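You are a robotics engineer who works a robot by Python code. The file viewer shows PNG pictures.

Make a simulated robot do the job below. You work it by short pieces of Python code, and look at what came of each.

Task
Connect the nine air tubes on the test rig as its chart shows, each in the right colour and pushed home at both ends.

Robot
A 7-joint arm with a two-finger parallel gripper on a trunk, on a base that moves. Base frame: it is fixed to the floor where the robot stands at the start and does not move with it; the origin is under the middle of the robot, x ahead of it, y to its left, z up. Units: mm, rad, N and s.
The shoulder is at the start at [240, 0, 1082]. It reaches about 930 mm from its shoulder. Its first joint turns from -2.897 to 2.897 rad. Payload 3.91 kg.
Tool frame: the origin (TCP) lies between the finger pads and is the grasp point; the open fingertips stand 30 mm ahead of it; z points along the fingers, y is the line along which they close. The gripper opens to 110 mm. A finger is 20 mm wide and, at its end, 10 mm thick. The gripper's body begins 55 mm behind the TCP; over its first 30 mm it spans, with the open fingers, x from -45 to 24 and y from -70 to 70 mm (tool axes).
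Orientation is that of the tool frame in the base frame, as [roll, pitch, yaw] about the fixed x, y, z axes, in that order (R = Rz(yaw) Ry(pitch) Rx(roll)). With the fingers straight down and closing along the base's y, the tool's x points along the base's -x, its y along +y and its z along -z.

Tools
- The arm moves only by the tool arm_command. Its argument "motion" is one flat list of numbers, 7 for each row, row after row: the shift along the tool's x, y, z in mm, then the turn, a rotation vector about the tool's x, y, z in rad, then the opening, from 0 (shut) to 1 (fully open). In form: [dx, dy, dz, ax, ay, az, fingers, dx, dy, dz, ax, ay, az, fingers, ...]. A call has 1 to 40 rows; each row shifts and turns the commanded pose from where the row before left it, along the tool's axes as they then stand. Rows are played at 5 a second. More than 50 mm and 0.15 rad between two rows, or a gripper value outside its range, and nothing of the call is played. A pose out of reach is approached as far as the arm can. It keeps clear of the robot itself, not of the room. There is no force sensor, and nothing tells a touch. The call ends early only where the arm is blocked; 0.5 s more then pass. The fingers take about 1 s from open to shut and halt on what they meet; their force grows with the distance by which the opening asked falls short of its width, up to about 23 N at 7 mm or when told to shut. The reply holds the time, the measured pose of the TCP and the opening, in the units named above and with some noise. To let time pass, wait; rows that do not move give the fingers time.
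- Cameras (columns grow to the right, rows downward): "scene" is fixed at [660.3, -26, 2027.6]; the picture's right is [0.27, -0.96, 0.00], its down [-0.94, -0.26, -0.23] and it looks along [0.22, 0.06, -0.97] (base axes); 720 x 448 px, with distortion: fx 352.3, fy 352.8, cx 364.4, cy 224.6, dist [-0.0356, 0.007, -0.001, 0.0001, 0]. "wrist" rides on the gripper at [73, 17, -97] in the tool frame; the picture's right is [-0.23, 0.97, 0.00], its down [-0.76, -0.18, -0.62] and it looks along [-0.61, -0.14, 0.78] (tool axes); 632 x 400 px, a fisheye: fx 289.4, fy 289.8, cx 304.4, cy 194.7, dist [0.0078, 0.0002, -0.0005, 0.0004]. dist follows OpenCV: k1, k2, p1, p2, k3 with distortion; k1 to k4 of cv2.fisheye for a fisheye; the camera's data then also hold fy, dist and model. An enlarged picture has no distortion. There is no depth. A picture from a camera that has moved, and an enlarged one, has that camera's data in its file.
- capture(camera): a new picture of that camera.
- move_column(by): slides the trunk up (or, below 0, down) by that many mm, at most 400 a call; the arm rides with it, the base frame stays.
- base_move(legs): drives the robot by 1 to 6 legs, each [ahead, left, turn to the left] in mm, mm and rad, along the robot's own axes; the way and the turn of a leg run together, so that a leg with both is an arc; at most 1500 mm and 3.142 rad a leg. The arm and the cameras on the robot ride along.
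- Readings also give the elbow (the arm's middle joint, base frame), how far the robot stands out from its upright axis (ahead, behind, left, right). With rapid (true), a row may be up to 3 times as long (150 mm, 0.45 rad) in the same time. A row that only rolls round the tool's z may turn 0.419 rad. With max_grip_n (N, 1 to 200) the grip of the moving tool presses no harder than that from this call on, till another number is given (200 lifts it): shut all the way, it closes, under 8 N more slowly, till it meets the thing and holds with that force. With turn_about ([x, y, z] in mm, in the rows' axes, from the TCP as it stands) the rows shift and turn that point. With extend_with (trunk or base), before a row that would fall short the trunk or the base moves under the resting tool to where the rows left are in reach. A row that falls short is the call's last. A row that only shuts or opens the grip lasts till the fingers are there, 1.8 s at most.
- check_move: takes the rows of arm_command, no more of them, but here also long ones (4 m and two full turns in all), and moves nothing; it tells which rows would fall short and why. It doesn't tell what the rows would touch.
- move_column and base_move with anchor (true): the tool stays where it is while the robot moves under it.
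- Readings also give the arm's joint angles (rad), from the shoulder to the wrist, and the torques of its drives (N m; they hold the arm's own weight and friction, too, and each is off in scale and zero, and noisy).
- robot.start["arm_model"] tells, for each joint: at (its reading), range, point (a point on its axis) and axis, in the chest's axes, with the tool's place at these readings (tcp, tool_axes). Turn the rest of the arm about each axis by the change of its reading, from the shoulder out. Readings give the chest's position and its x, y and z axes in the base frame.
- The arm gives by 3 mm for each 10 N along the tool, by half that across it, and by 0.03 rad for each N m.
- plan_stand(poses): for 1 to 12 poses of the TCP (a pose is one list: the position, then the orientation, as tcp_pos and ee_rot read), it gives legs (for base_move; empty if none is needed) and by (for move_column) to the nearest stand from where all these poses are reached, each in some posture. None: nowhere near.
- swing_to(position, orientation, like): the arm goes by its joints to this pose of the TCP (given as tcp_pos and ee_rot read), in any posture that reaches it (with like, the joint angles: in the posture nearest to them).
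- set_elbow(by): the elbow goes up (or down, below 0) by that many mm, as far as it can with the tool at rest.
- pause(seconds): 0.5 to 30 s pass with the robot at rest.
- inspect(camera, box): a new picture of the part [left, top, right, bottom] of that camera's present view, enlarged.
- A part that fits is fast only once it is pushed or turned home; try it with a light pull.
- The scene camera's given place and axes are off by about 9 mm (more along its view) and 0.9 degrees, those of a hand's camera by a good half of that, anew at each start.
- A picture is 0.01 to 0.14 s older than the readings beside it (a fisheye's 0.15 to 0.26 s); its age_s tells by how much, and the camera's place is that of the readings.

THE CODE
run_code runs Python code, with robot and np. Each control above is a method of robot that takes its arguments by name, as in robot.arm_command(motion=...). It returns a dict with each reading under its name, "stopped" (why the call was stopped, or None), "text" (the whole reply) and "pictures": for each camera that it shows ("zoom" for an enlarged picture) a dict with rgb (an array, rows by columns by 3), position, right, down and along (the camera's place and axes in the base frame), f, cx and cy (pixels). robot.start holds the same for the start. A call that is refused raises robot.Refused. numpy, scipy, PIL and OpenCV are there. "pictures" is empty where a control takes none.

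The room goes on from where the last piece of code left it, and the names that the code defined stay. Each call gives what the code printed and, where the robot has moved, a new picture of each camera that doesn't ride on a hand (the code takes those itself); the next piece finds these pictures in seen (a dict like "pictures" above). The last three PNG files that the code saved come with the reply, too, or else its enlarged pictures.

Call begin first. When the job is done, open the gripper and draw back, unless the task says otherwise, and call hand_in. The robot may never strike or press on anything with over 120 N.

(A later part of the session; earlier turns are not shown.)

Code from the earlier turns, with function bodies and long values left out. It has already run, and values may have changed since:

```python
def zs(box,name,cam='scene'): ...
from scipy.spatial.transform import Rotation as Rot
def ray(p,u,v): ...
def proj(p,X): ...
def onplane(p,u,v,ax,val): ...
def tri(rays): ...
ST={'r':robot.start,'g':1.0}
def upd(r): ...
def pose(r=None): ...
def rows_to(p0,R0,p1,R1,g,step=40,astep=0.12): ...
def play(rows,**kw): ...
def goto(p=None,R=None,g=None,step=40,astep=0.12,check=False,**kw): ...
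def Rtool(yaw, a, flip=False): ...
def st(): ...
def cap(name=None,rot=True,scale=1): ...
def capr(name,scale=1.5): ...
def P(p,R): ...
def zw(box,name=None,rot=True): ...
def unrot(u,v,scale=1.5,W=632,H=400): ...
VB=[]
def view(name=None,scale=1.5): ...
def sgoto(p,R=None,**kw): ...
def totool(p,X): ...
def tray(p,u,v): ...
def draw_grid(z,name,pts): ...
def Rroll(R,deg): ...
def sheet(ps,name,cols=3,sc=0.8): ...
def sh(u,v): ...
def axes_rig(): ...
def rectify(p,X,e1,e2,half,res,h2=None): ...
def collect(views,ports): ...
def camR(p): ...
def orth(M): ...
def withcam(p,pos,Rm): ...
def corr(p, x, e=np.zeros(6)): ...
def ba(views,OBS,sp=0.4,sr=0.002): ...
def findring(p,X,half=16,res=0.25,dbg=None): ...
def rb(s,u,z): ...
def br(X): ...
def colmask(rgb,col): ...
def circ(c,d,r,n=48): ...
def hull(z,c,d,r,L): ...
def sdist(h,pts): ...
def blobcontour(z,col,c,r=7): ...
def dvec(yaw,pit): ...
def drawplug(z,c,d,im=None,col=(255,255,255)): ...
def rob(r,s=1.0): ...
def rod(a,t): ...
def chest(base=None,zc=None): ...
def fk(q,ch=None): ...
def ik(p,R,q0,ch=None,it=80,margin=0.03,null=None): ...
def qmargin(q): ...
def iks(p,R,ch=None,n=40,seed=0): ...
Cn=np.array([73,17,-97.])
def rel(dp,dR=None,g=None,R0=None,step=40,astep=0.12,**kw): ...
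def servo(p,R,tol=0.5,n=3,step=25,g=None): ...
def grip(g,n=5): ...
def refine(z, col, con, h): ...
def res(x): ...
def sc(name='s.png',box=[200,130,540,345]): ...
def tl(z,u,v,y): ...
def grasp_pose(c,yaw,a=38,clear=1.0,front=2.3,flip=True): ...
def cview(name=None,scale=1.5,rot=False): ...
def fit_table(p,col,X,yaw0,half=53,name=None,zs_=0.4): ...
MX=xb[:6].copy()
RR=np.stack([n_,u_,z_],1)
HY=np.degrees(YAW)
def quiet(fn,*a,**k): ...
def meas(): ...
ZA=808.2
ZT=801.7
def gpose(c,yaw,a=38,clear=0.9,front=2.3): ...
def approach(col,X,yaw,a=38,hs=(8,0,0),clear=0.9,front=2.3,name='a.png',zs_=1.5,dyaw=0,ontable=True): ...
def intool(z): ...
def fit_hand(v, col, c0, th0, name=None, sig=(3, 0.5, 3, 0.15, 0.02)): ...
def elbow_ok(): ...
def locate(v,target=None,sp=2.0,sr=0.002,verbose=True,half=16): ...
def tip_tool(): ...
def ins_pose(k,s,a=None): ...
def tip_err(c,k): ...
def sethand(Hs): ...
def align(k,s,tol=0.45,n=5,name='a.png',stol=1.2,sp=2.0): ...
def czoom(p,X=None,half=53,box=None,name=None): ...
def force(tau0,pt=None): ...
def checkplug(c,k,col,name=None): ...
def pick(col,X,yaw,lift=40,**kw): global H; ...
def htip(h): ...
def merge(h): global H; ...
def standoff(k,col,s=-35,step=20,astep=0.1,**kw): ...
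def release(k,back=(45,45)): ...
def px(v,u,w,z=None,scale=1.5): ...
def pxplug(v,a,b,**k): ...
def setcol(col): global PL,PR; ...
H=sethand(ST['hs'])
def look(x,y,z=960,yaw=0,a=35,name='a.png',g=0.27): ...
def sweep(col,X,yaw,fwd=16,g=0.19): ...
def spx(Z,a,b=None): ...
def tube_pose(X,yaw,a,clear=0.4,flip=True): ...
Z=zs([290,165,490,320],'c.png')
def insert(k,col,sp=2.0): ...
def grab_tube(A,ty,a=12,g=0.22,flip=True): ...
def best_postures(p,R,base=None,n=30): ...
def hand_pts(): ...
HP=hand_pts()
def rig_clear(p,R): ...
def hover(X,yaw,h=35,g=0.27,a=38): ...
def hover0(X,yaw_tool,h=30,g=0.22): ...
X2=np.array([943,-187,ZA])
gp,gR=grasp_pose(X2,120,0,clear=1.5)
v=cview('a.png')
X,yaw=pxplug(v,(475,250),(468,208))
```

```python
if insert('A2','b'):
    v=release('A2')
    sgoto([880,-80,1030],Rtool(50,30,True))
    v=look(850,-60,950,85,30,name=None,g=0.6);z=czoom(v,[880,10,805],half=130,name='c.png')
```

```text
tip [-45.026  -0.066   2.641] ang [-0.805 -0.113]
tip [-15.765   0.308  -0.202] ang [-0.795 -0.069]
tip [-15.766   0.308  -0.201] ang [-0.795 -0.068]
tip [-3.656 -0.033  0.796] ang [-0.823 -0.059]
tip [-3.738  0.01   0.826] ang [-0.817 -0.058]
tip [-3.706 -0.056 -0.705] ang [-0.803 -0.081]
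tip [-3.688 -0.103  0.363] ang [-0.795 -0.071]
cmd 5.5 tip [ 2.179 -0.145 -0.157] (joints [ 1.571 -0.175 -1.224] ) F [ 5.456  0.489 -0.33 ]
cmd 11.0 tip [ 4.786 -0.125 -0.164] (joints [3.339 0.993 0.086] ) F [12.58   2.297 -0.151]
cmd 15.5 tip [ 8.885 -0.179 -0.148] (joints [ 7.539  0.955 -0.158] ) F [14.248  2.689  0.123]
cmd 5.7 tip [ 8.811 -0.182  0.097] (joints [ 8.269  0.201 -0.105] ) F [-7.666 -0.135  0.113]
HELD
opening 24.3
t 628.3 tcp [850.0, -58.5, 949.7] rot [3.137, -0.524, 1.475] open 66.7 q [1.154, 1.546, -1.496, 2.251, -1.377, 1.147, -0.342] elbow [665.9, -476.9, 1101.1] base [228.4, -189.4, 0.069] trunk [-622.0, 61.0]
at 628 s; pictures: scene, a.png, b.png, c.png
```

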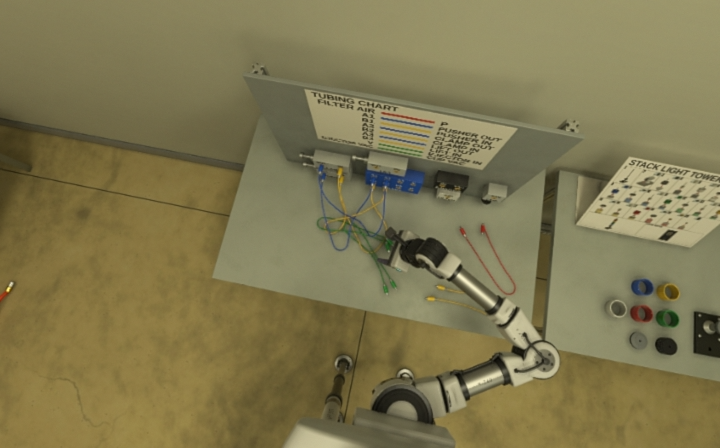

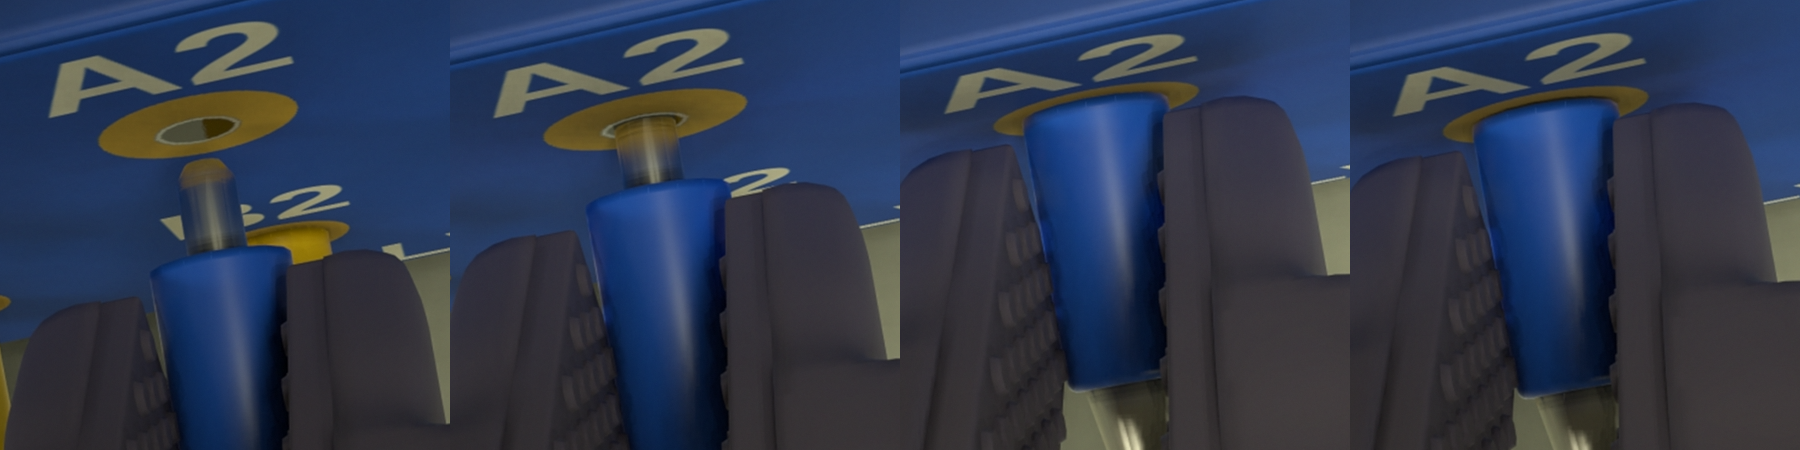

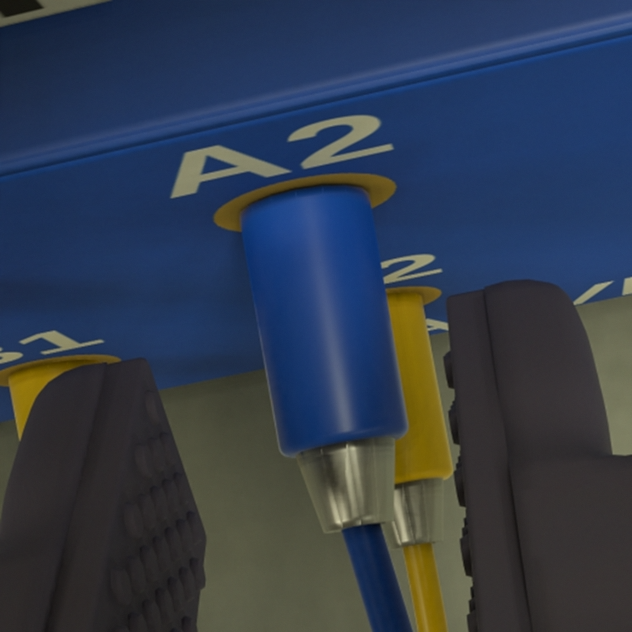

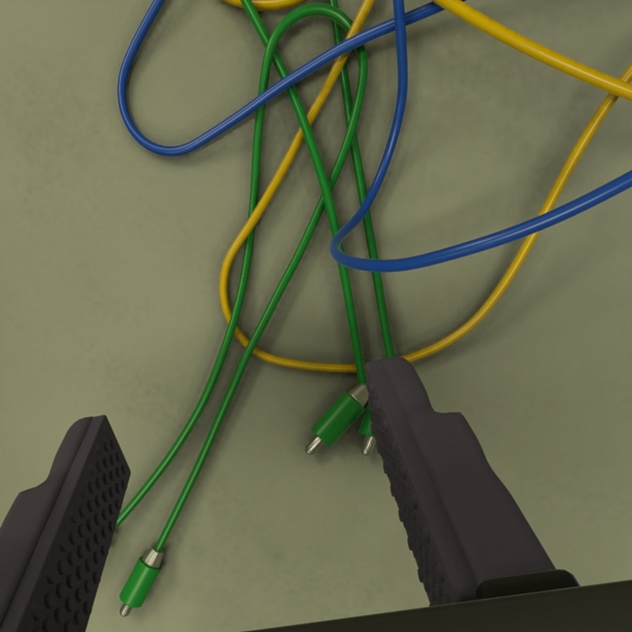

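```python
setcol('r')
X,yaw=spx(Z,(570,191),(562,178));print(X,yaw)
sgoto([930,-250,980],Rtool(50,35,True))
hover(X,yaw,h=50,g=0.27);v=cview('a.png')
```

```text
[1007.598 -296.617  808.2  ] 43.6052126116422
rig clearance 74.3
t 631.9 tcp [993.8, -309.1, 881.3] rot [3.139, -0.668, 0.761] open 29.6 q [1.468, 1.386, -1.593, 1.84, -1.515, 0.97, -0.396] elbow [563.6, -513.7, 1039.4] base [228.4, -189.4, 0.069] trunk [-622.0, 61.0]
at 632 s; pictures: scene, a.png
```

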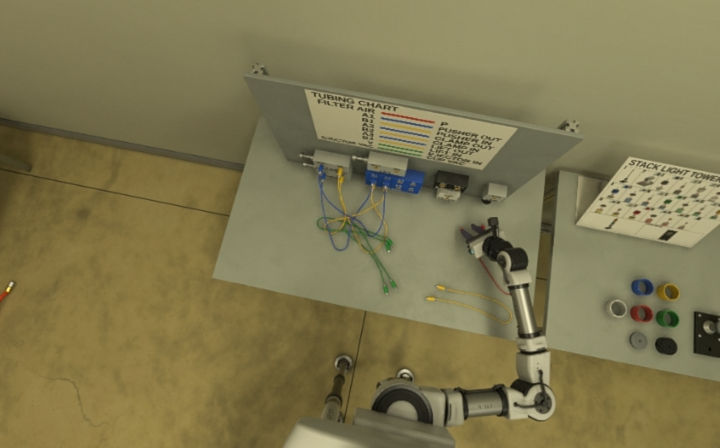

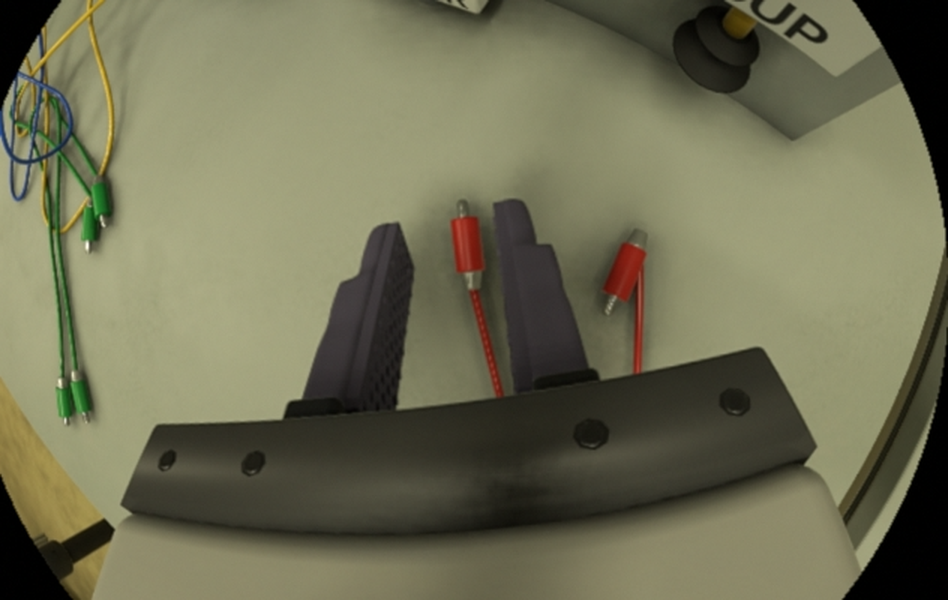

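```python
X,yaw=pxplug(v,(467,243),(462,203));print(X,yaw)
if pick('r',X,yaw,lift=50,hs=(15,0,0)):
    sgoto([990,-170,900],Rtool(20,38,True),step=15,astep=0.1)
    c=standoff('P','r',s=-40);sc('c.png',[340,165,540,320])
```

```text
[1009.903 -292.983  808.2  ] 40.828263160279725
plug [1009.235 -294.132  808.856] yaw 40.4 pitch 0.4 med 0.24 n 594/611
plug [1009.578 -295.067  808.798] yaw 40.5 pitch 0.2 med 0.15 n 720/740
plug [1010.2   -294.305  807.933] yaw 40.2 pitch 0.7 med 0.11 n 792/822
left [ 0.177 -0.294  0.677] ang 0.006
pre [-1.125  1.047 28.877] th 53.0 tip [15.476  1.111 41.406]
opening 11.7
in hand [-0.891  0.27  28.548] th 52.8 side 0.2 med 0.31 n 227/892 tip [15.67   0.354 41.129]
H tip [15.541  0.487 41.314] th 52.9
t 642.2 tcp [1011.4, -85.2, 880.8] rot [-3.138, -0.647, 0.088] open 11.7 q [0.927, 1.372, -1.62, 2.056, -2.356, 1.335, 1.161] elbow [720.5, -418.8, 1030.5] base [228.4, -189.4, 0.069] trunk [-622.0, 61.0]
in hand [-1.433  0.395 29.327] th 51.5 side 0.5 med 0.25 n 306/795 tip [14.838  0.58  42.281]
H tip [15.366  0.51  41.556] th 52.5
rings [('A3', 0.04, 9.05), ('B3', 0.08, 9.05), ('P', 0.14, 9.07), ('FA', 0.34, 8.92)] shift [-0.593 -0.119 -0.788] [ 0.607 -0.082 -2.702]
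(array([-39.371,  -0.035,   2.188]), array([-0.028, -0.374]))
at 642 s; pictures: scene, a.png, b.png, c.png
```

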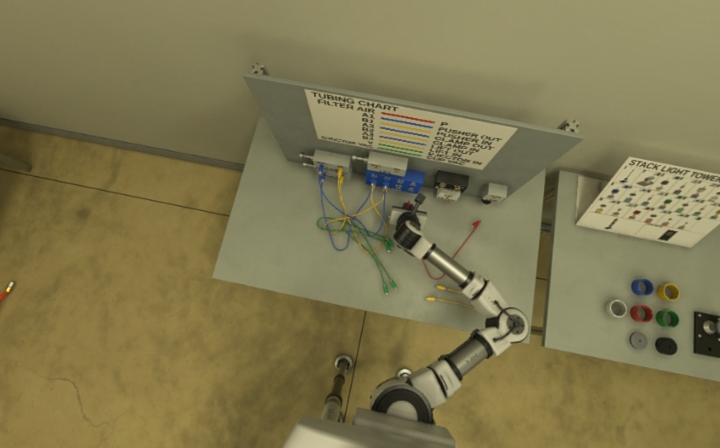

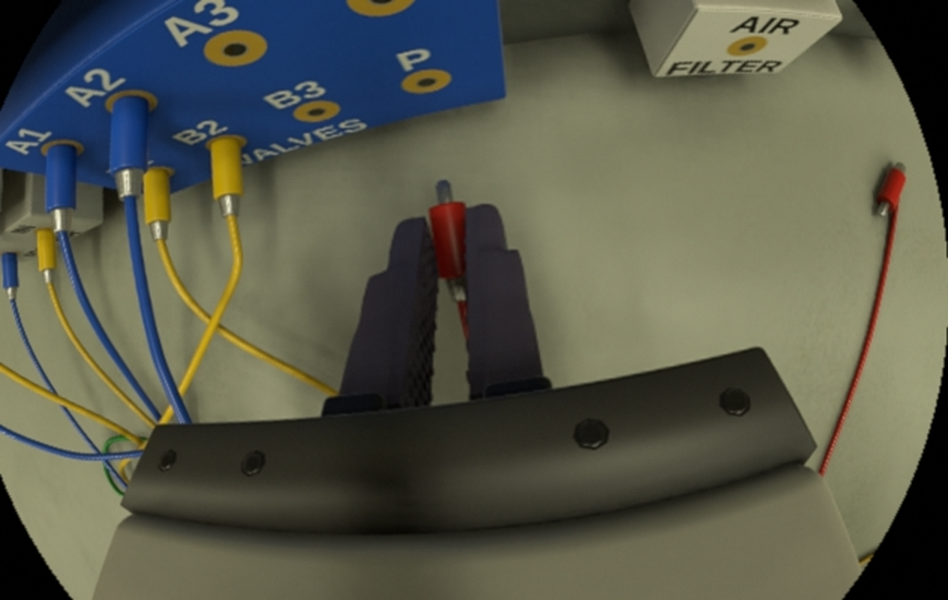

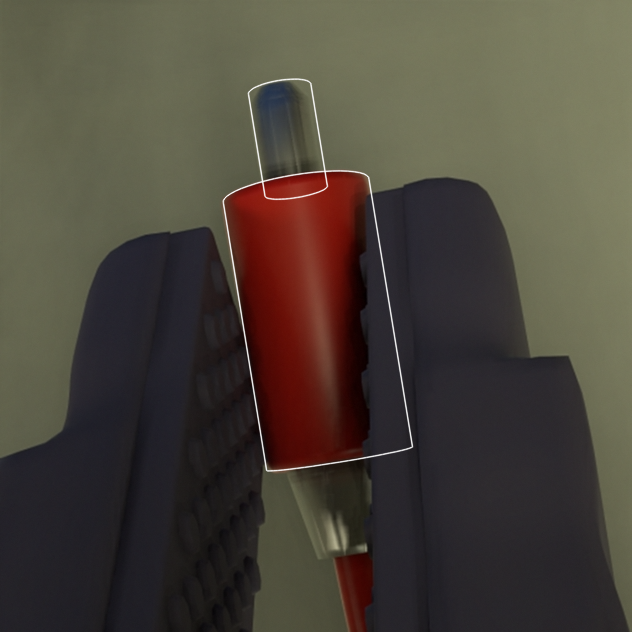

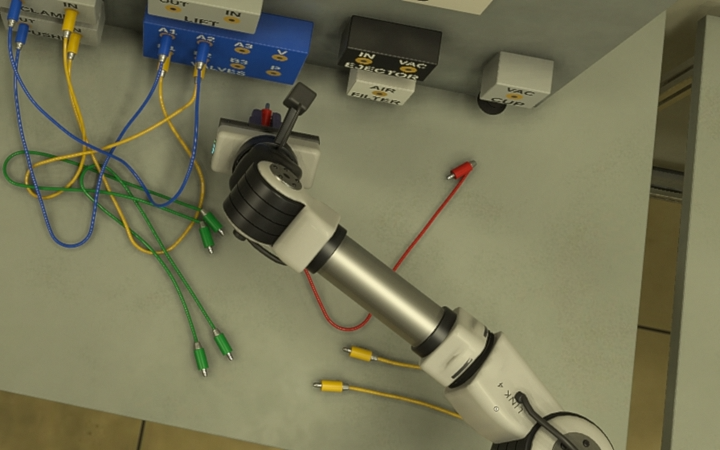

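```python
if insert('P','r'):
    v=release('P')
    v=look(990,-300,900,0,35,name='c.png',g=0.5)
```

```text
tip [-39.367  -0.038   2.189] ang [-0.023 -0.375]
tip [-14.976   0.697   0.356] ang [ 0.172 -0.352]
tip [-15.026   0.682   0.413] ang [ 0.11  -0.355]
tip [-3.701 -0.103 -0.773] ang [ 0.167 -0.319]
tip [-3.776 -0.171  0.186] ang [ 0.137 -0.326]
cmd 5.5 tip [ 2.151 -0.093  0.192] (joints [ 2.148 -1.398 -0.984] ) F [ 5.303 -0.69  -0.249]
cmd 11.0 tip [ 4.624 -0.072  0.147] (joints [ 5.54  -1.661 -2.097] ) F [12.04   0.27  -0.497]
cmd 15.5 tip [ 8.922 -0.129  0.23 ] (joints [ 9.858 -1.097 -2.026] ) F [13.79   1.608  0.309]
cmd 5.7 tip [ 8.441 -0.082  0.223] (joints [ 8.301 -0.279  0.113] ) F [-9.553 -1.685 -0.515]
HELD
opening 24.7
t 659.1 tcp [992.2, -302.0, 900.4] rot [3.135, -0.61, 0.007] open 55.4 q [1.41, 1.395, -1.573, 2.072, -2.147, 1.203, 0.777] elbow [581.5, -512.2, 1046.7] base [228.4, -189.4, 0.069] trunk [-622.0, 61.0]
at 659 s; pictures: scene, a.png, b.png, c.png
```

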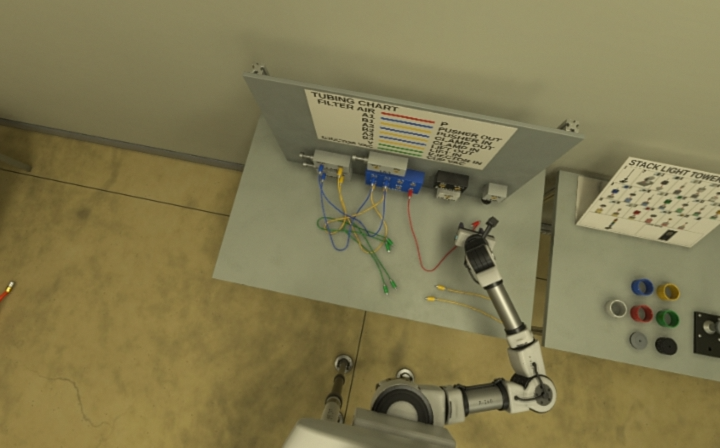

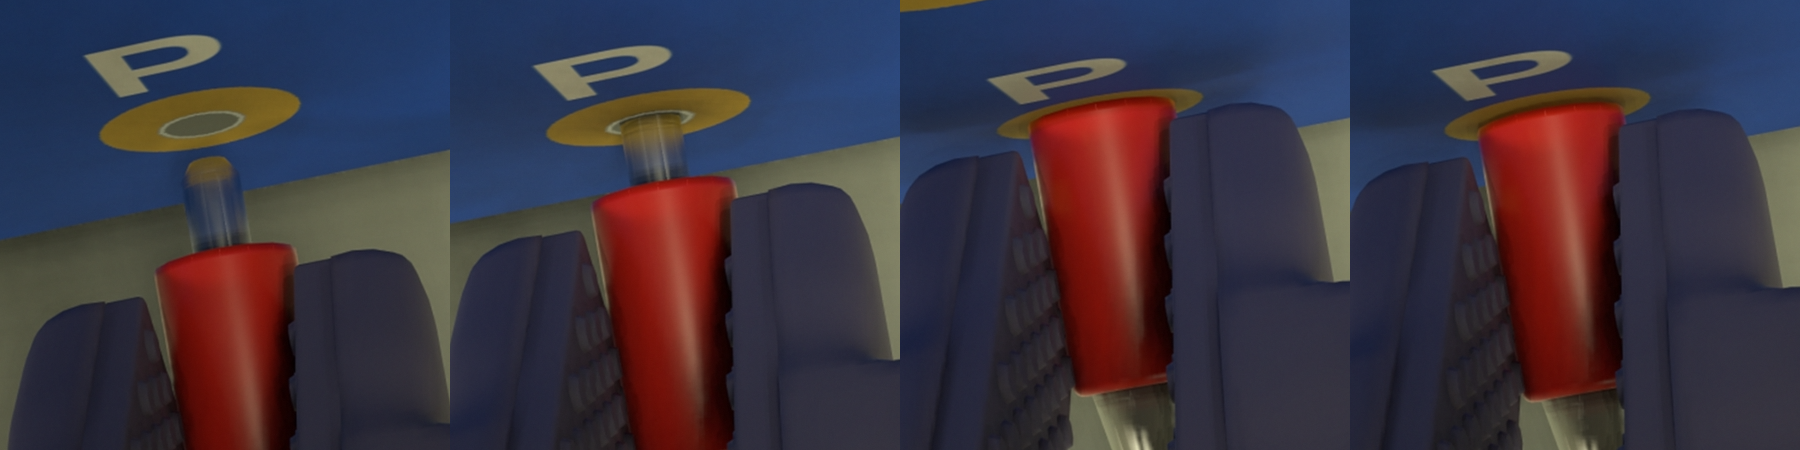

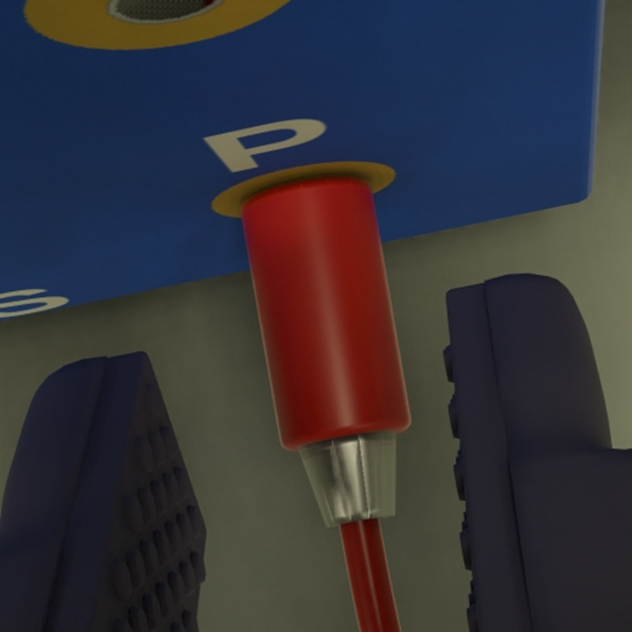

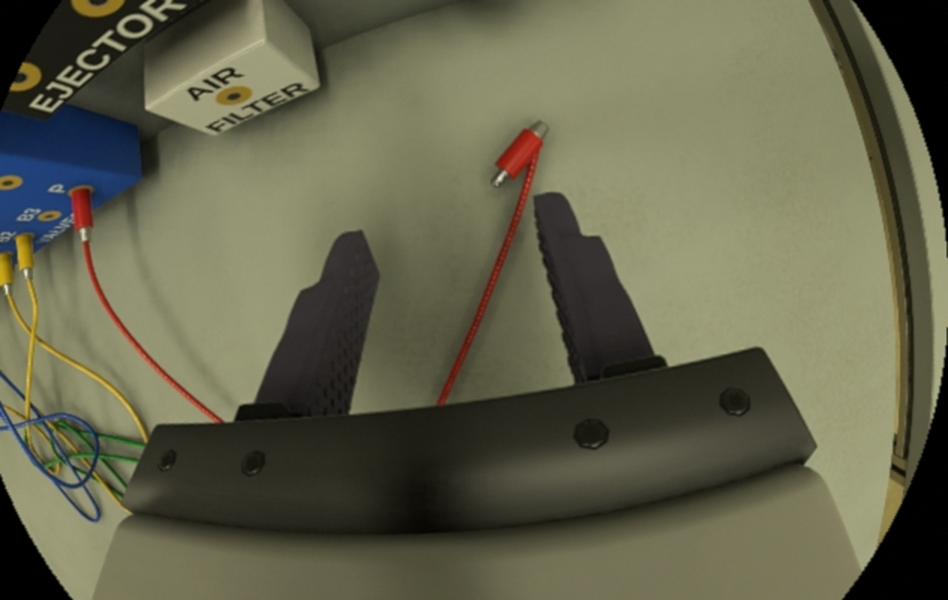

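```python
Rr=px(v,541,127);A=px(v,512,235,z=ZT+3);B=px(v,522,205,z=ZT+3);ty=np.degrees(np.arctan2(*(B-A)[[1,0]]));print(Rr,A,ty,np.linalg.norm(Rr-A))
print(rig_clear(*tube_pose(A,ty,20)))
r=grab_tube(A,ty,a=20)
rel([-20,-5,70],step=10);upd(robot.pause(seconds=1));v=cview('b.png')
```

```text
[1061.71  -345.616  808.2  ] [1010.56  -321.129  804.7  ] -28.608057709742262 56.81797089632047
53.0
opening 3.0
at 668 s; pictures: scene, a.png, b.png
```

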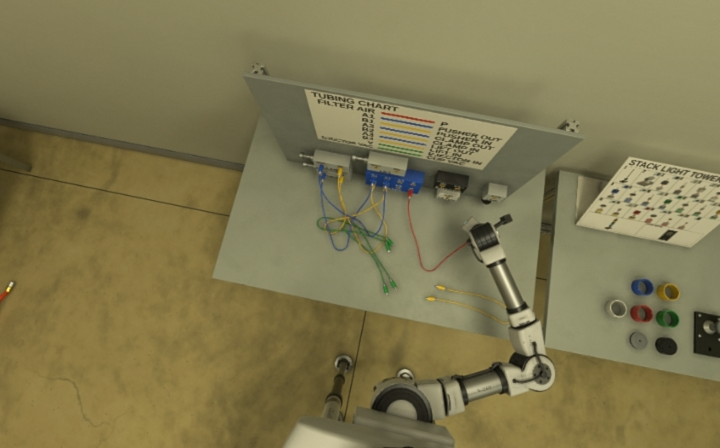

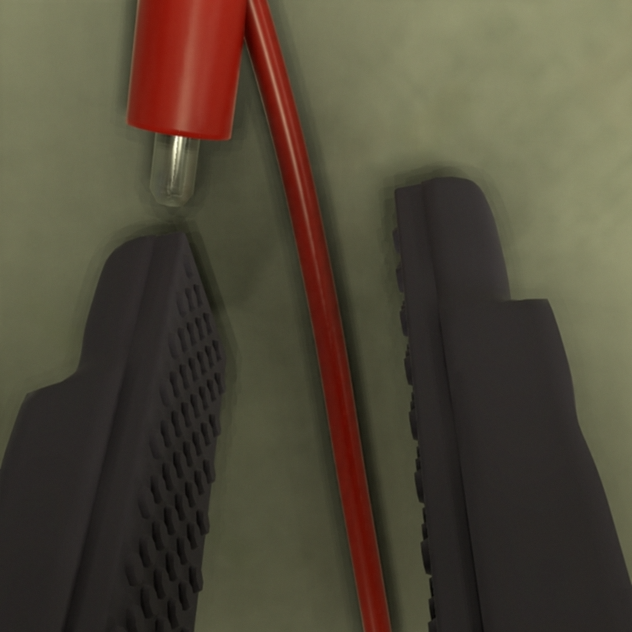

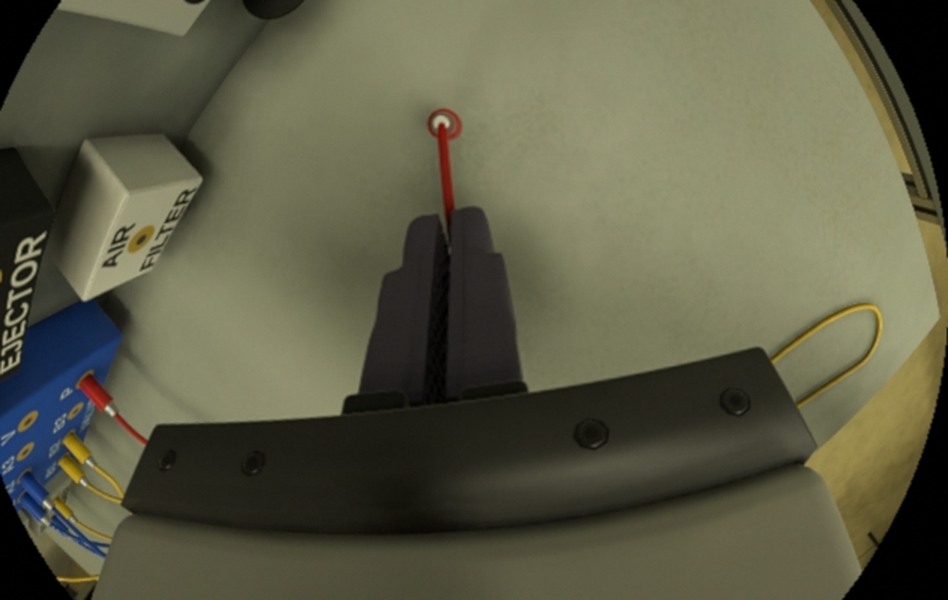

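```python
def laydown(h,drop):
    # drop: height of the held tube above its table height
    R0=pose()[1];rel([0,0,-(drop-43)],step=6,R0=R0);upd(robot.pause(seconds=1))
    rel(-h*8+[0,0,-3],step=3,R0=R0);rel(-h*14+[0,0,-6],step=4,R0=R0);rel(-h*16+[0,0,-12],step=4,R0=R0);rel(-h*12+[0,0,-19],step=4,R0=R0)
    upd(robot.pause(seconds=0.5))
h=dvec(np.radians(ty),0)
rel([-15,-25,0],step=6)
laydown(h,70);v=cview('a.png')
grip(0.22,3);rel([0,0,45],step=15);rel(h*50,g=0.4);upd(robot.pause(seconds=0.5));v=cview('b.png')
```

```text
opening 23.9
at 681 s; pictures: scene, a.png, b.png
```

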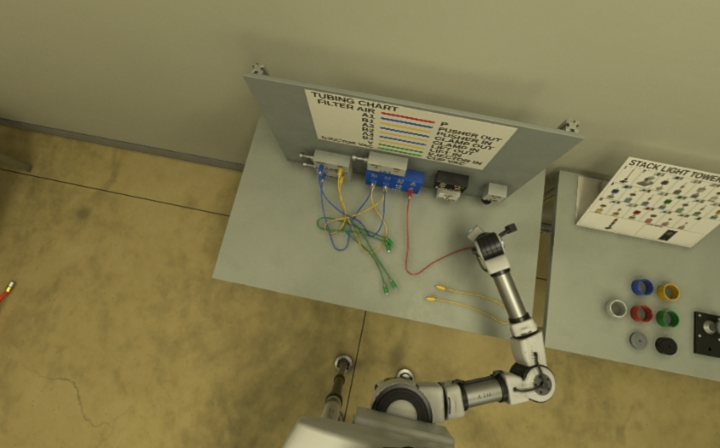

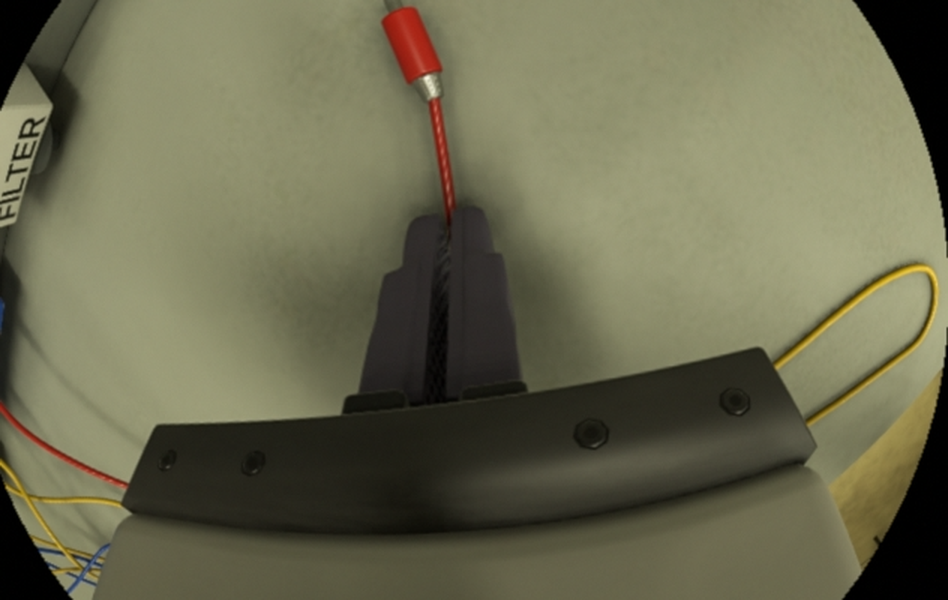

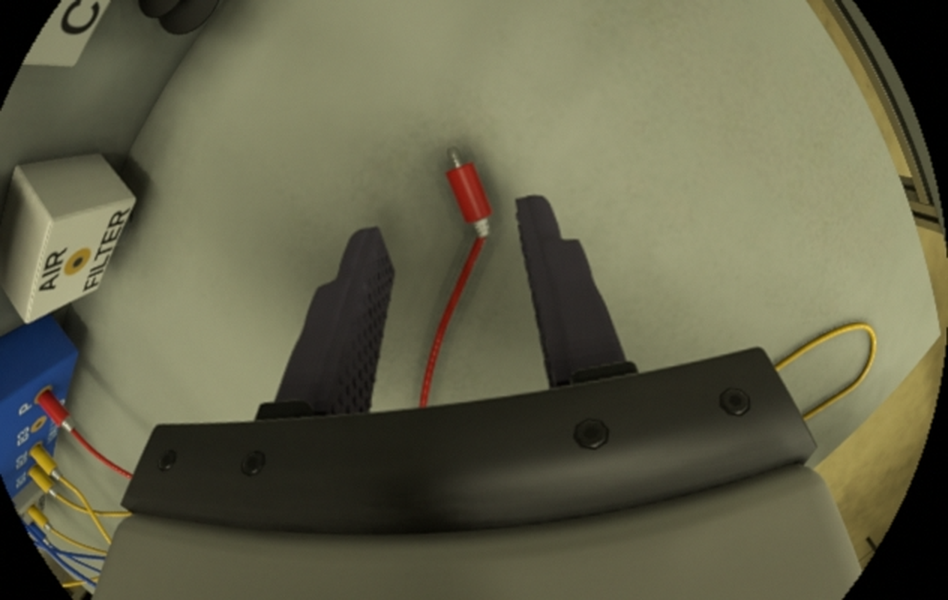

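```python
X,yaw=pxplug(v,(469,193),(453,153));print(X,yaw)
hover(X,yaw,h=35)
if pick('r',X,yaw,lift=50,hs=(10,0,0)):
    c=standoff('FA','r',s=-40)
    if c and insert('FA','r'):
        v=release('FA')
```

```text
[ 990.404 -363.693  808.2  ] -18.501739051664224
rig clearance 101.6
t 682.7 tcp [974.7, -359.3, 868.5] rot [-3.134, -0.661, -0.332] open 29.8 q [1.492, 1.368, -1.646, 2.098, -2.353, 1.262, 1.084] elbow [552.4, -515.7, 1027.0] base [228.4, -189.4, 0.069] trunk [-617.0, 66.0]
plug [ 990.233 -363.024  808.863] yaw -18.1 pitch -0.7 med 0.17 n 642/651
plug [ 989.91  -364.096  809.148] yaw -18.2 pitch -0.4 med 0.22 n 749/770
plug [ 990.491 -363.021  808.43 ] yaw -18.2 pitch 0.5 med 0.21 n 781/816
plug [ 989.68  -363.889  807.952] yaw -18.2 pitch 0.5 med 0.18 n 784/815
left [-0.061  0.15  -0.162] ang 0.011
pre [-1.687  0.475 29.512] th 52.7 tip [14.861  0.3   42.11 ]
opening 11.3
in hand [-0.459  0.786 28.016] th 53.1 side 0.4 med 0.20 n 264/839 tip [16.183  0.924 40.489]
SLIPPED? using the in-hand fit
H tip [16.183  0.924 40.489] th 53.1
t 691.8 tcp [1019.8, -213.2, 876.4] rot [3.137, -0.647, 0.087] open 11.3 q [1.213, 1.377, -1.613, 2.046, -2.257, 1.19, 0.897] elbow [643.5, -479.3, 1030.9] base [228.4, -189.4, 0.069] trunk [-617.0, 66.0]
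in hand [-0.734  0.671 28.66 ] th 53.6 side 0.6 med 0.23 n 286/828 tip [16.004  0.898 41.004]
H tip [16.094  0.911 40.747] th 53.4
rings [('V', 0.11, 9.03), ('B3', 0.08, 8.98), ('FA', 0.0, 9.07)] shift [-0.864 -0.151  0.155] [0.292 0.34  0.396]
(array([-42.11 ,   0.583,  -1.026]), array([-0.413,  0.46 ]))
tip [-42.11    0.58   -1.021] ang [-0.412  0.456]
tip [-13.806  -0.14   -0.047] ang [-0.438  0.516]
tip [-13.806  -0.14   -0.047] ang [-0.439  0.517]
tip [-4.462 -1.02  -0.067] ang [-0.448  0.523]
tip [-3.76   0.3   -0.147] ang [-0.455  0.494]
cmd 5.5 tip [ 2.26  -0.518  0.703] (joints [ 2.065 -0.003  0.516] ) F [5.111 0.624 0.564]
cmd 11.0 tip [ 4.457 -0.532  0.406] (joints [ 3.511 -1.411  0.53 ] ) F [13.797  0.575 -0.75 ]
cmd 15.5 tip [ 8.198 -0.543  0.715] (joints [ 7.331 -1.584  0.634] ) F [16.91   0.957  0.786]
cmd 18.0 tip [ 9.041 -0.663  1.638] (joints [ 7.907 -0.803  1.219] ) F [21.82   2.046 -0.737]
cmd 5.7 tip [ 8.963 -0.557  1.995] (joints [ 7.866 -0.388  1.497] ) F [-9.788 -0.104 -1.448]
HELD
opening 24.4
at 707 s; pictures: scene, a.png, b.png, c.png
```

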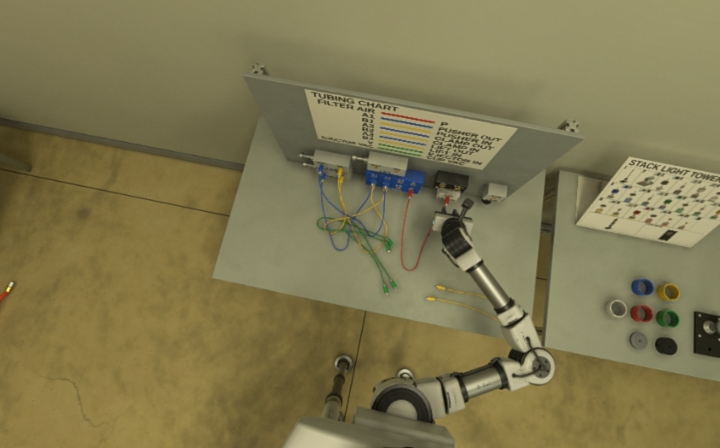

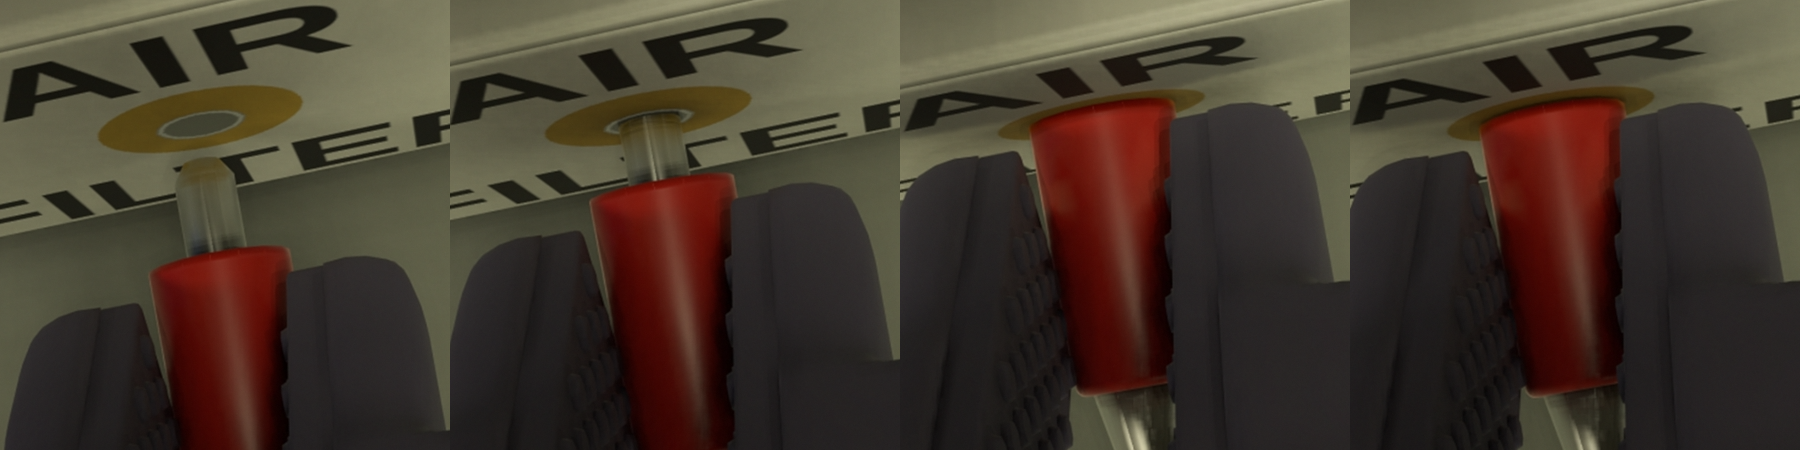

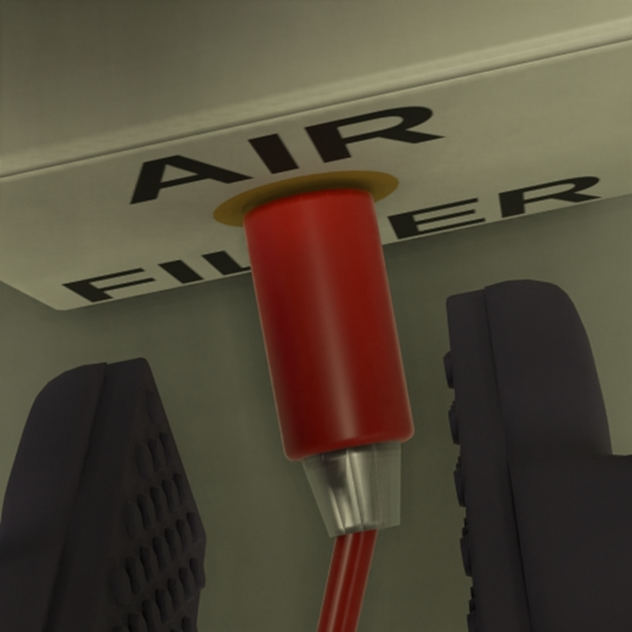

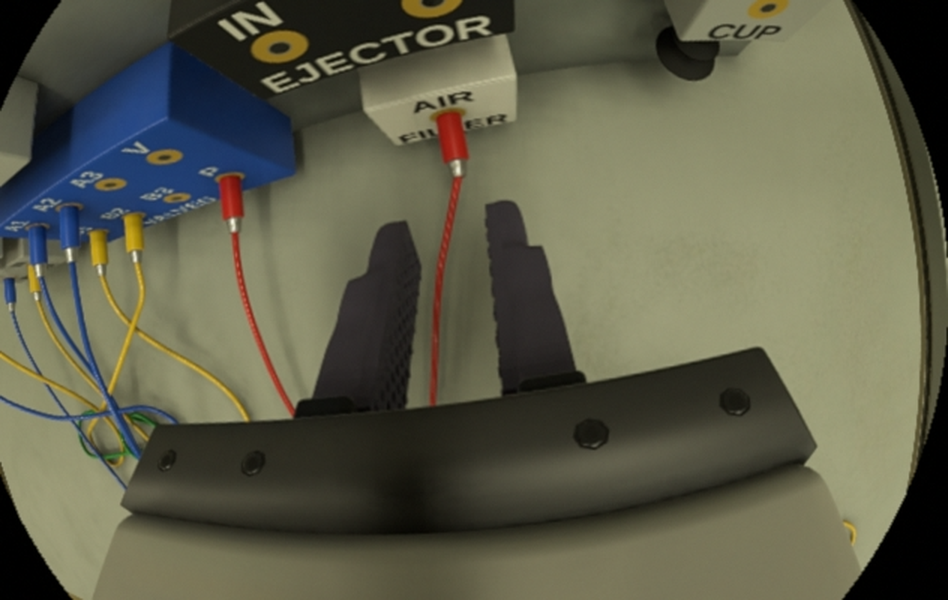

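```python
def merge(h):
    global H
    if h is None:return
    rd=(H[0]-Cn)/np.linalg.norm(H[0]-Cn);d=h[0]-H[0];al=d@rd;pe=np.linalg.norm(d-al*rd)
    if pe>0.9 or abs(al)>3.5 or abs(h[2]-H[2])>0.08:
        print('SLIPPED? using the in-hand fit',al,pe);ST['hs']=[h]
    elif abs(al)<1.3: ST['hs'].append(h)
    H=sethand(ST['hs']);print('H tip',tip_tool(),'th %.1f'%np.degrees(H[2]))
sgoto([850,-330,1080],Rtool(20,35,True),g=0.3)
r=upd(robot.base_move(legs=[[40,-300,0]]));upd(robot.pause(seconds=2));st()
RV=[]
for i,(q,R) in enumerate([([960,-600,1100],Rtool(10,65,True)),([1030,-560,1150],Rtool(0,55,True))]):
    if sgoto(q,R) is not None:
        upd(robot.pause(seconds=0.5));st();RV.append(cview('ab'[i]+'.png'))
```

```text
t 714.2 tcp [908.7, -627.2, 1076.6] rot [3.138, -0.614, 0.349] open 33.5 q [1.759, 1.52, -1.093, 2.281, -1.452, 1.37, 0.267] elbow [510.7, -836.6, 1099.0] base [285.3, -486.1, 0.062] trunk [-615.0, 68.0]
t 716.8 tcp [960.3, -599.8, 1099.0] rot [-3.137, -1.137, 0.172] open 33.5 q [1.742, 1.309, -1.155, 2.452, -2.025, 1.061, 0.599] elbow [522.0, -825.6, 1019.3] base [285.3, -486.1, 0.062] trunk [-615.0, 68.0]
t 718.3 tcp [1029.7, -560.5, 1151.1] rot [3.139, -0.96, 0.002] open 33.5 q [1.388, 1.607, -1.079, 2.211, -1.995, 1.339, 0.908] elbow [644.6, -812.5, 1130.5] base [285.3, -486.1, 0.062] trunk [-615.0, 68.0]
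at 718 s; pictures: scene, a.png, b.png
```

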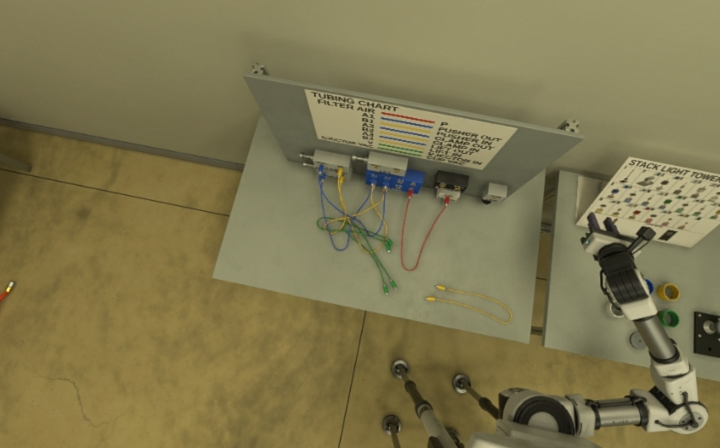

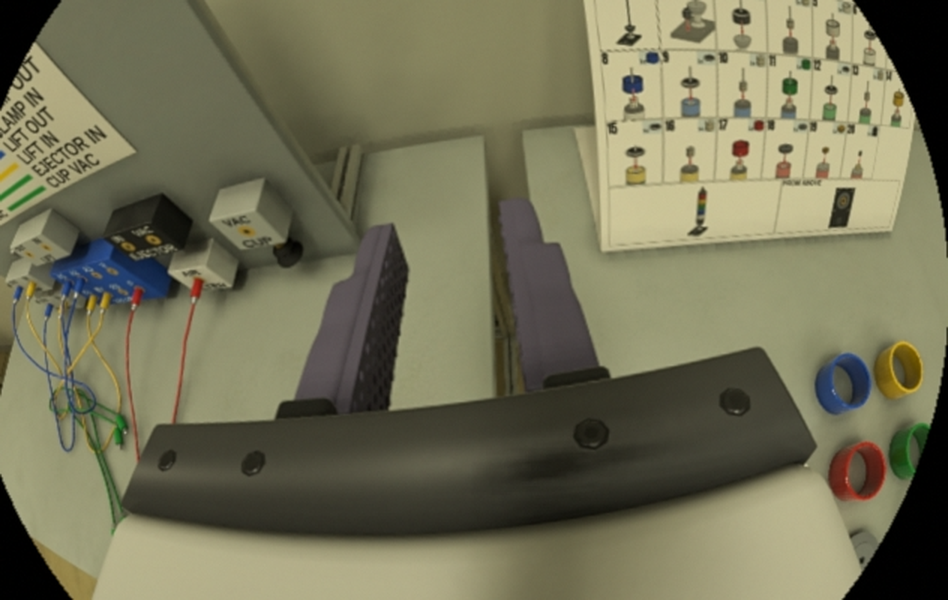

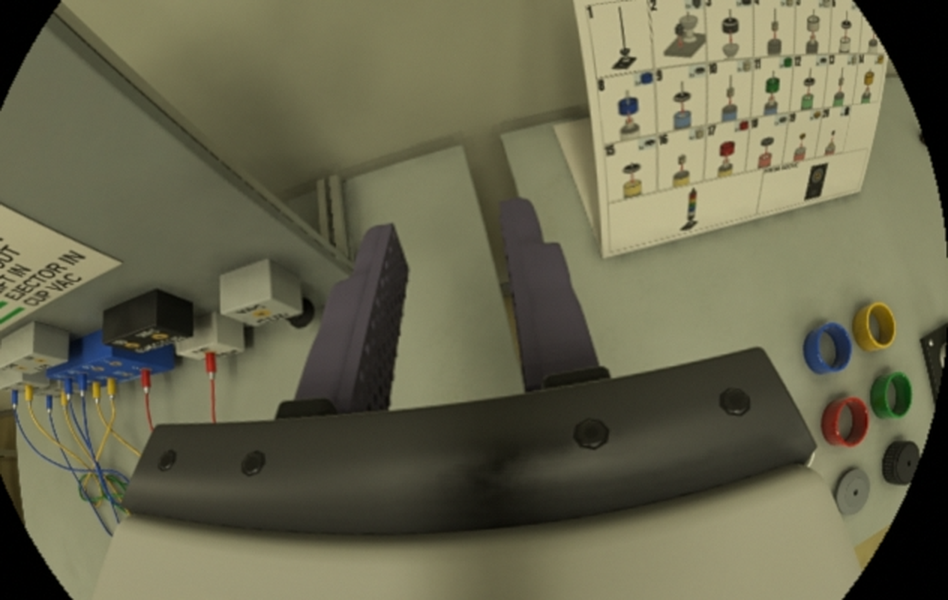

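```python
def pr(v,u,w,scale=1.5): return ray(v,(u+.5)/scale-.5,(w+.5)/scale-.5)
a,b=RV
for nm,ua,ub in [('table corner',(485,137),(461,146)),('card front left',(603,251),(604,257)),('card rear left',(573,127),(553,124)),('bench corner',(522,131),(501,134))]:
    print(nm,br(px(a,*ua,z=ZT)),br(px(b,*ub,z=ZT)))
print('foot end',br(px(a,359,146,z=ZT+30)),br(px(b,340,176,z=ZT+30)),br(px(b,318,178,z=ZT+30)))
# the board's right edge: planes through each camera and the edge
def lineplane(v,p1,p2):
    o,d1=pr(v,*p1);_,d2=pr(v,*p2);n=np.cross(d1,d2);return o,n/np.linalg.norm(n)
for v_,pp in [(a,[(178,0),(260,118),(340,222)]),(b,[(55,15),(200,150),(340,265)])]:
    for uv in pp:
        o,d=pr(v_,*uv);oo=br(o);dd=RR.T@d
        print(uv,[np.round(oo+dd*(s-oo[0])/dd[0],1) for s in (45,55)])
print('board bottom',br(px(a,340,256,z=ZT)),br(px(a,255,268,z=ZT)))
S=robot.capture(camera='scene')['pictures']['scene']
for nm,uv,ax in [('card top left',(629,157),-640),('card top left',(629,157),-700)]:
    o,d=ray(S,*uv);oo=br(o);dd=RR.T@d
    for u0 in(-765,-790): print(nm,oo+dd*(u0-oo[1])/dd[1])
    break
for uv in [(583,139),(244,76),(571,124),(258,68)]:
    o,d=ray(S,*uv);oo=br(o);dd=RR.T@d;print(uv,[oo+dd*(s-oo[0])/dd[0] for s in (50,75)])
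for nm,uv in [('foot end',(387,432)),('rear corner',(378,524)),('board front',(525,410)),('board back',(514,410)),('post back',(491,413))]:
    print(nm,br(onplane(corr(VB[1],MX),*unrot(*uv),2,ZT)))
for uv in [(434,598),(460,490),(477,420)]: print('skirting',br(onplane(corr(VB[3],MX),*unrot(*uv),2,0)))
```

```text
table corner [ 202.602 -654.711  801.7  ] [ 206.223 -648.334  801.7  ]
card front left [  10.458 -776.43   801.7  ] [  11.14  -774.288  801.7  ]
card rear left [ 203.576 -772.665  801.7  ] [ 204.513 -772.805  801.7  ]
bench corner [ 205.549 -704.533  801.7  ] [ 208.49  -702.945  801.7  ]
foot end [ 193.708 -488.37   831.7  ] [ 195.171 -490.221  831.7  ] [ 204.182 -458.755  831.7  ]
(178, 0) [array([  45. , -494.5, 1147.5]), array([  55. , -486.8, 1145.4])]
(260, 118) [array([  45. , -494.9, 1022.3]), array([  55. , -487.2, 1015.5])]
(340, 222) [array([  45. , -499. ,  861.7]), array([  55. , -491.5,  848.9])]
(55, 15) [array([  45. , -507.1, 1231.3]), array([  55. , -498.7, 1229.4])]
(200, 150) [array([  45. , -503.6, 1106.1]), array([  55. , -495.1, 1097.2])]
(340, 265) [array([  45. , -502.1,  889. ]), array([  55. , -493.4,  868.1])]
board bottom [  40.147 -471.666  801.7  ] [  39.854 -341.318  801.7  ]
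card top left [ 140.646 -765.    1087.66 ]
card top left [ 161.227 -790.    1053.299]
(583, 139) [array([  50.   , -514.862, 1280.89 ]), array([  75.   , -537.819, 1241.368])]
(244, 76) [array([  50.   ,  297.684, 1304.685]), array([  75.   ,  317.734, 1266.423])]
(571, 124) [array([  50.   , -458.032, 1330.701]), array([  75.   , -477.981, 1293.815])]
(258, 68) [array([  50.   ,  251.395, 1343.997]), array([  75.   ,  268.994, 1307.816])]
foot end [203.91  274.714 801.7  ]
rear corner [206.711 445.55  801.7  ]
board front [ 40.74  285.876 801.7  ]
board back [ 52.578 279.717 801.7  ]
post back [ 79.496 275.006 801.7  ]
skirting [207.657 858.858   0.   ]
skirting [214.528 574.174   0.   ]
skirting [218.173 372.252   0.   ]
at 718 s; pictures: none, as the robot has not moved
```

```python
BOX={'board':([40,-503,800],[52,287,1305]),'post':([52,-491,800],[83,-459,1310]),'foot':([52,-491,800],[206,-459,832]),'wall':([216,-3000,0],[900,3000,3000]),
     'cup':([0,-462,800],[40,-400,975]),'blocks':([0,-340,800],[40,230,1035])}
def boxd(Q,lo,hi): return np.linalg.norm(np.maximum(np.maximum(np.array(lo)-Q,Q-np.array(hi)),0),axis=1)
def cardd(Q):
    # leaning card and its stand, taken as one wedge
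    d1=Q[:,1]+770;nrm=np.array([-280,135.])/np.hypot(280,135);d2=(Q[:,0]-5)*nrm[0]+(Q[:,2]-802)*nrm[1];d3=Q[:,2]-1100
    return np.linalg.norm(np.maximum(np.stack([d1,np.maximum(d2,d3)],1),0),axis=1)
def dense_hand(w=12):
    P_=[]
    def box(x,y,z,st_=8):
        g=np.stack(np.meshgrid(*[np.linspace(a,b,int(abs(b-a)/st_)+2) for a,b in(x,y,z)]),-1).reshape(-1,3);P_.append(g)
    box((-10,10),(-w-10,w+10),(30,8));box((-12,12),(-w-16,w+16),(8,-55));box((-25,25),(-55,55),(-55,-75));box((-29,29),(-56,56),(-75,-105));box((-45,-25),(-17,17),(-61,-100))
    box((66,100),(0,37),(-95,-131))
    t=np.linspace(0,2*np.pi,20,endpoint=False)
    P_.append(np.array([[42*np.cos(a),42*np.sin(a),z] for a in t for z in np.arange(-110,-180,-10)]))
    return np.vstack(P_)
DH=dense_hand()
def clear(q,ch=None,pose_=None):
    p,R,pts,axs=fk(q,ch)
    if pose_: off=pose_[0]-p;p,R=pose_;pts=pts+off
    parts={'hand':(br(p+DH@R.T),0)}
    W=pts[5];E=pts[3];F=pts[4];ax6=axs[5]
    t=np.linspace(0,2*np.pi,24,endpoint=False);e1=np.cross(ax6,R[:,2]);e1/=np.linalg.norm(e1);e2=np.cross(ax6,e1)
    parts['wrist']=(br(np.array([W+ax6*k+43*(np.cos(a)*e1+np.sin(a)*e2) for a in t for k in(-48,-24,0,24,48)])),0)
    u=(F-W)/np.linalg.norm(F-W)
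    parts['fork']=(br(np.array([W+u*k for k in(30,50,70)])),46)
    parts['fore']=(br(np.array([W+u*k for k in np.arange(90,220,10)])),33)
    parts['elbow']=(br(np.array([F+(E-F)*k for k in np.linspace(-.3,1,8)])),62)
    out=[]
    for nm,(Q,r) in parts.items():
        for bn,(lo,hi) in BOX.items(): out.append((round(float(boxd(Q,lo,hi).min()-r),1),nm,bn))
        out.append((round(float(cardd(Q).min()-r),1),nm,'card'))
        if nm!='hand': out.append((round(float(Q[:,2].min()-r-ZT-40),1),nm,'table'))
    return sorted(out)[:4]
def qnow(): return np.array(ST['r']['joint angles'])
def plan(p,R,n=8,show=True):
    p0,R0=pose();q=qnow();rv=Rot.from_matrix(R0.T@R).as_rotvec();worst=None
    for i in range(1,n+1):
        q=ik(p0+(p-p0)*i/n,R0@Rot.from_rotvec(rv*i/n).as_matrix(),q)
        if q is None: print('ik fails at',i);return None
        c=clear(q)
        if worst is None or c[0][0]<worst[0][0]:worst=c
    if show: print('q',q,'elbow',br(fk(q)[2][3]),'worst',worst)
    return worst[0][0]
print(clear(qnow()))
T1=(rb(0,-600,1080),Rtool(HY+60,30,True));T2=(rb(125,-590,1020),Rtool(HY+90,28,True))
plan(*T1);print(goto(*T1,check=True))
```

```text
[(162.6, 'hand', 'board'), (179.5, 'hand', 'post'), (225.5, 'elbow', 'table'), (234.8, 'hand', 'cup')]
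q [ 0.971  1.597 -1.182  1.424 -1.31   1.52  -0.564] elbow [-368.923 -796.626 1122.322] worst [(66.4, 'hand', 'board'), (81.9, 'hand', 'post'), (135.9, 'hand', 'cup'), (146.5, 'wrist', 'board')]
every row is in reach
at 718 s; pictures: scene
```

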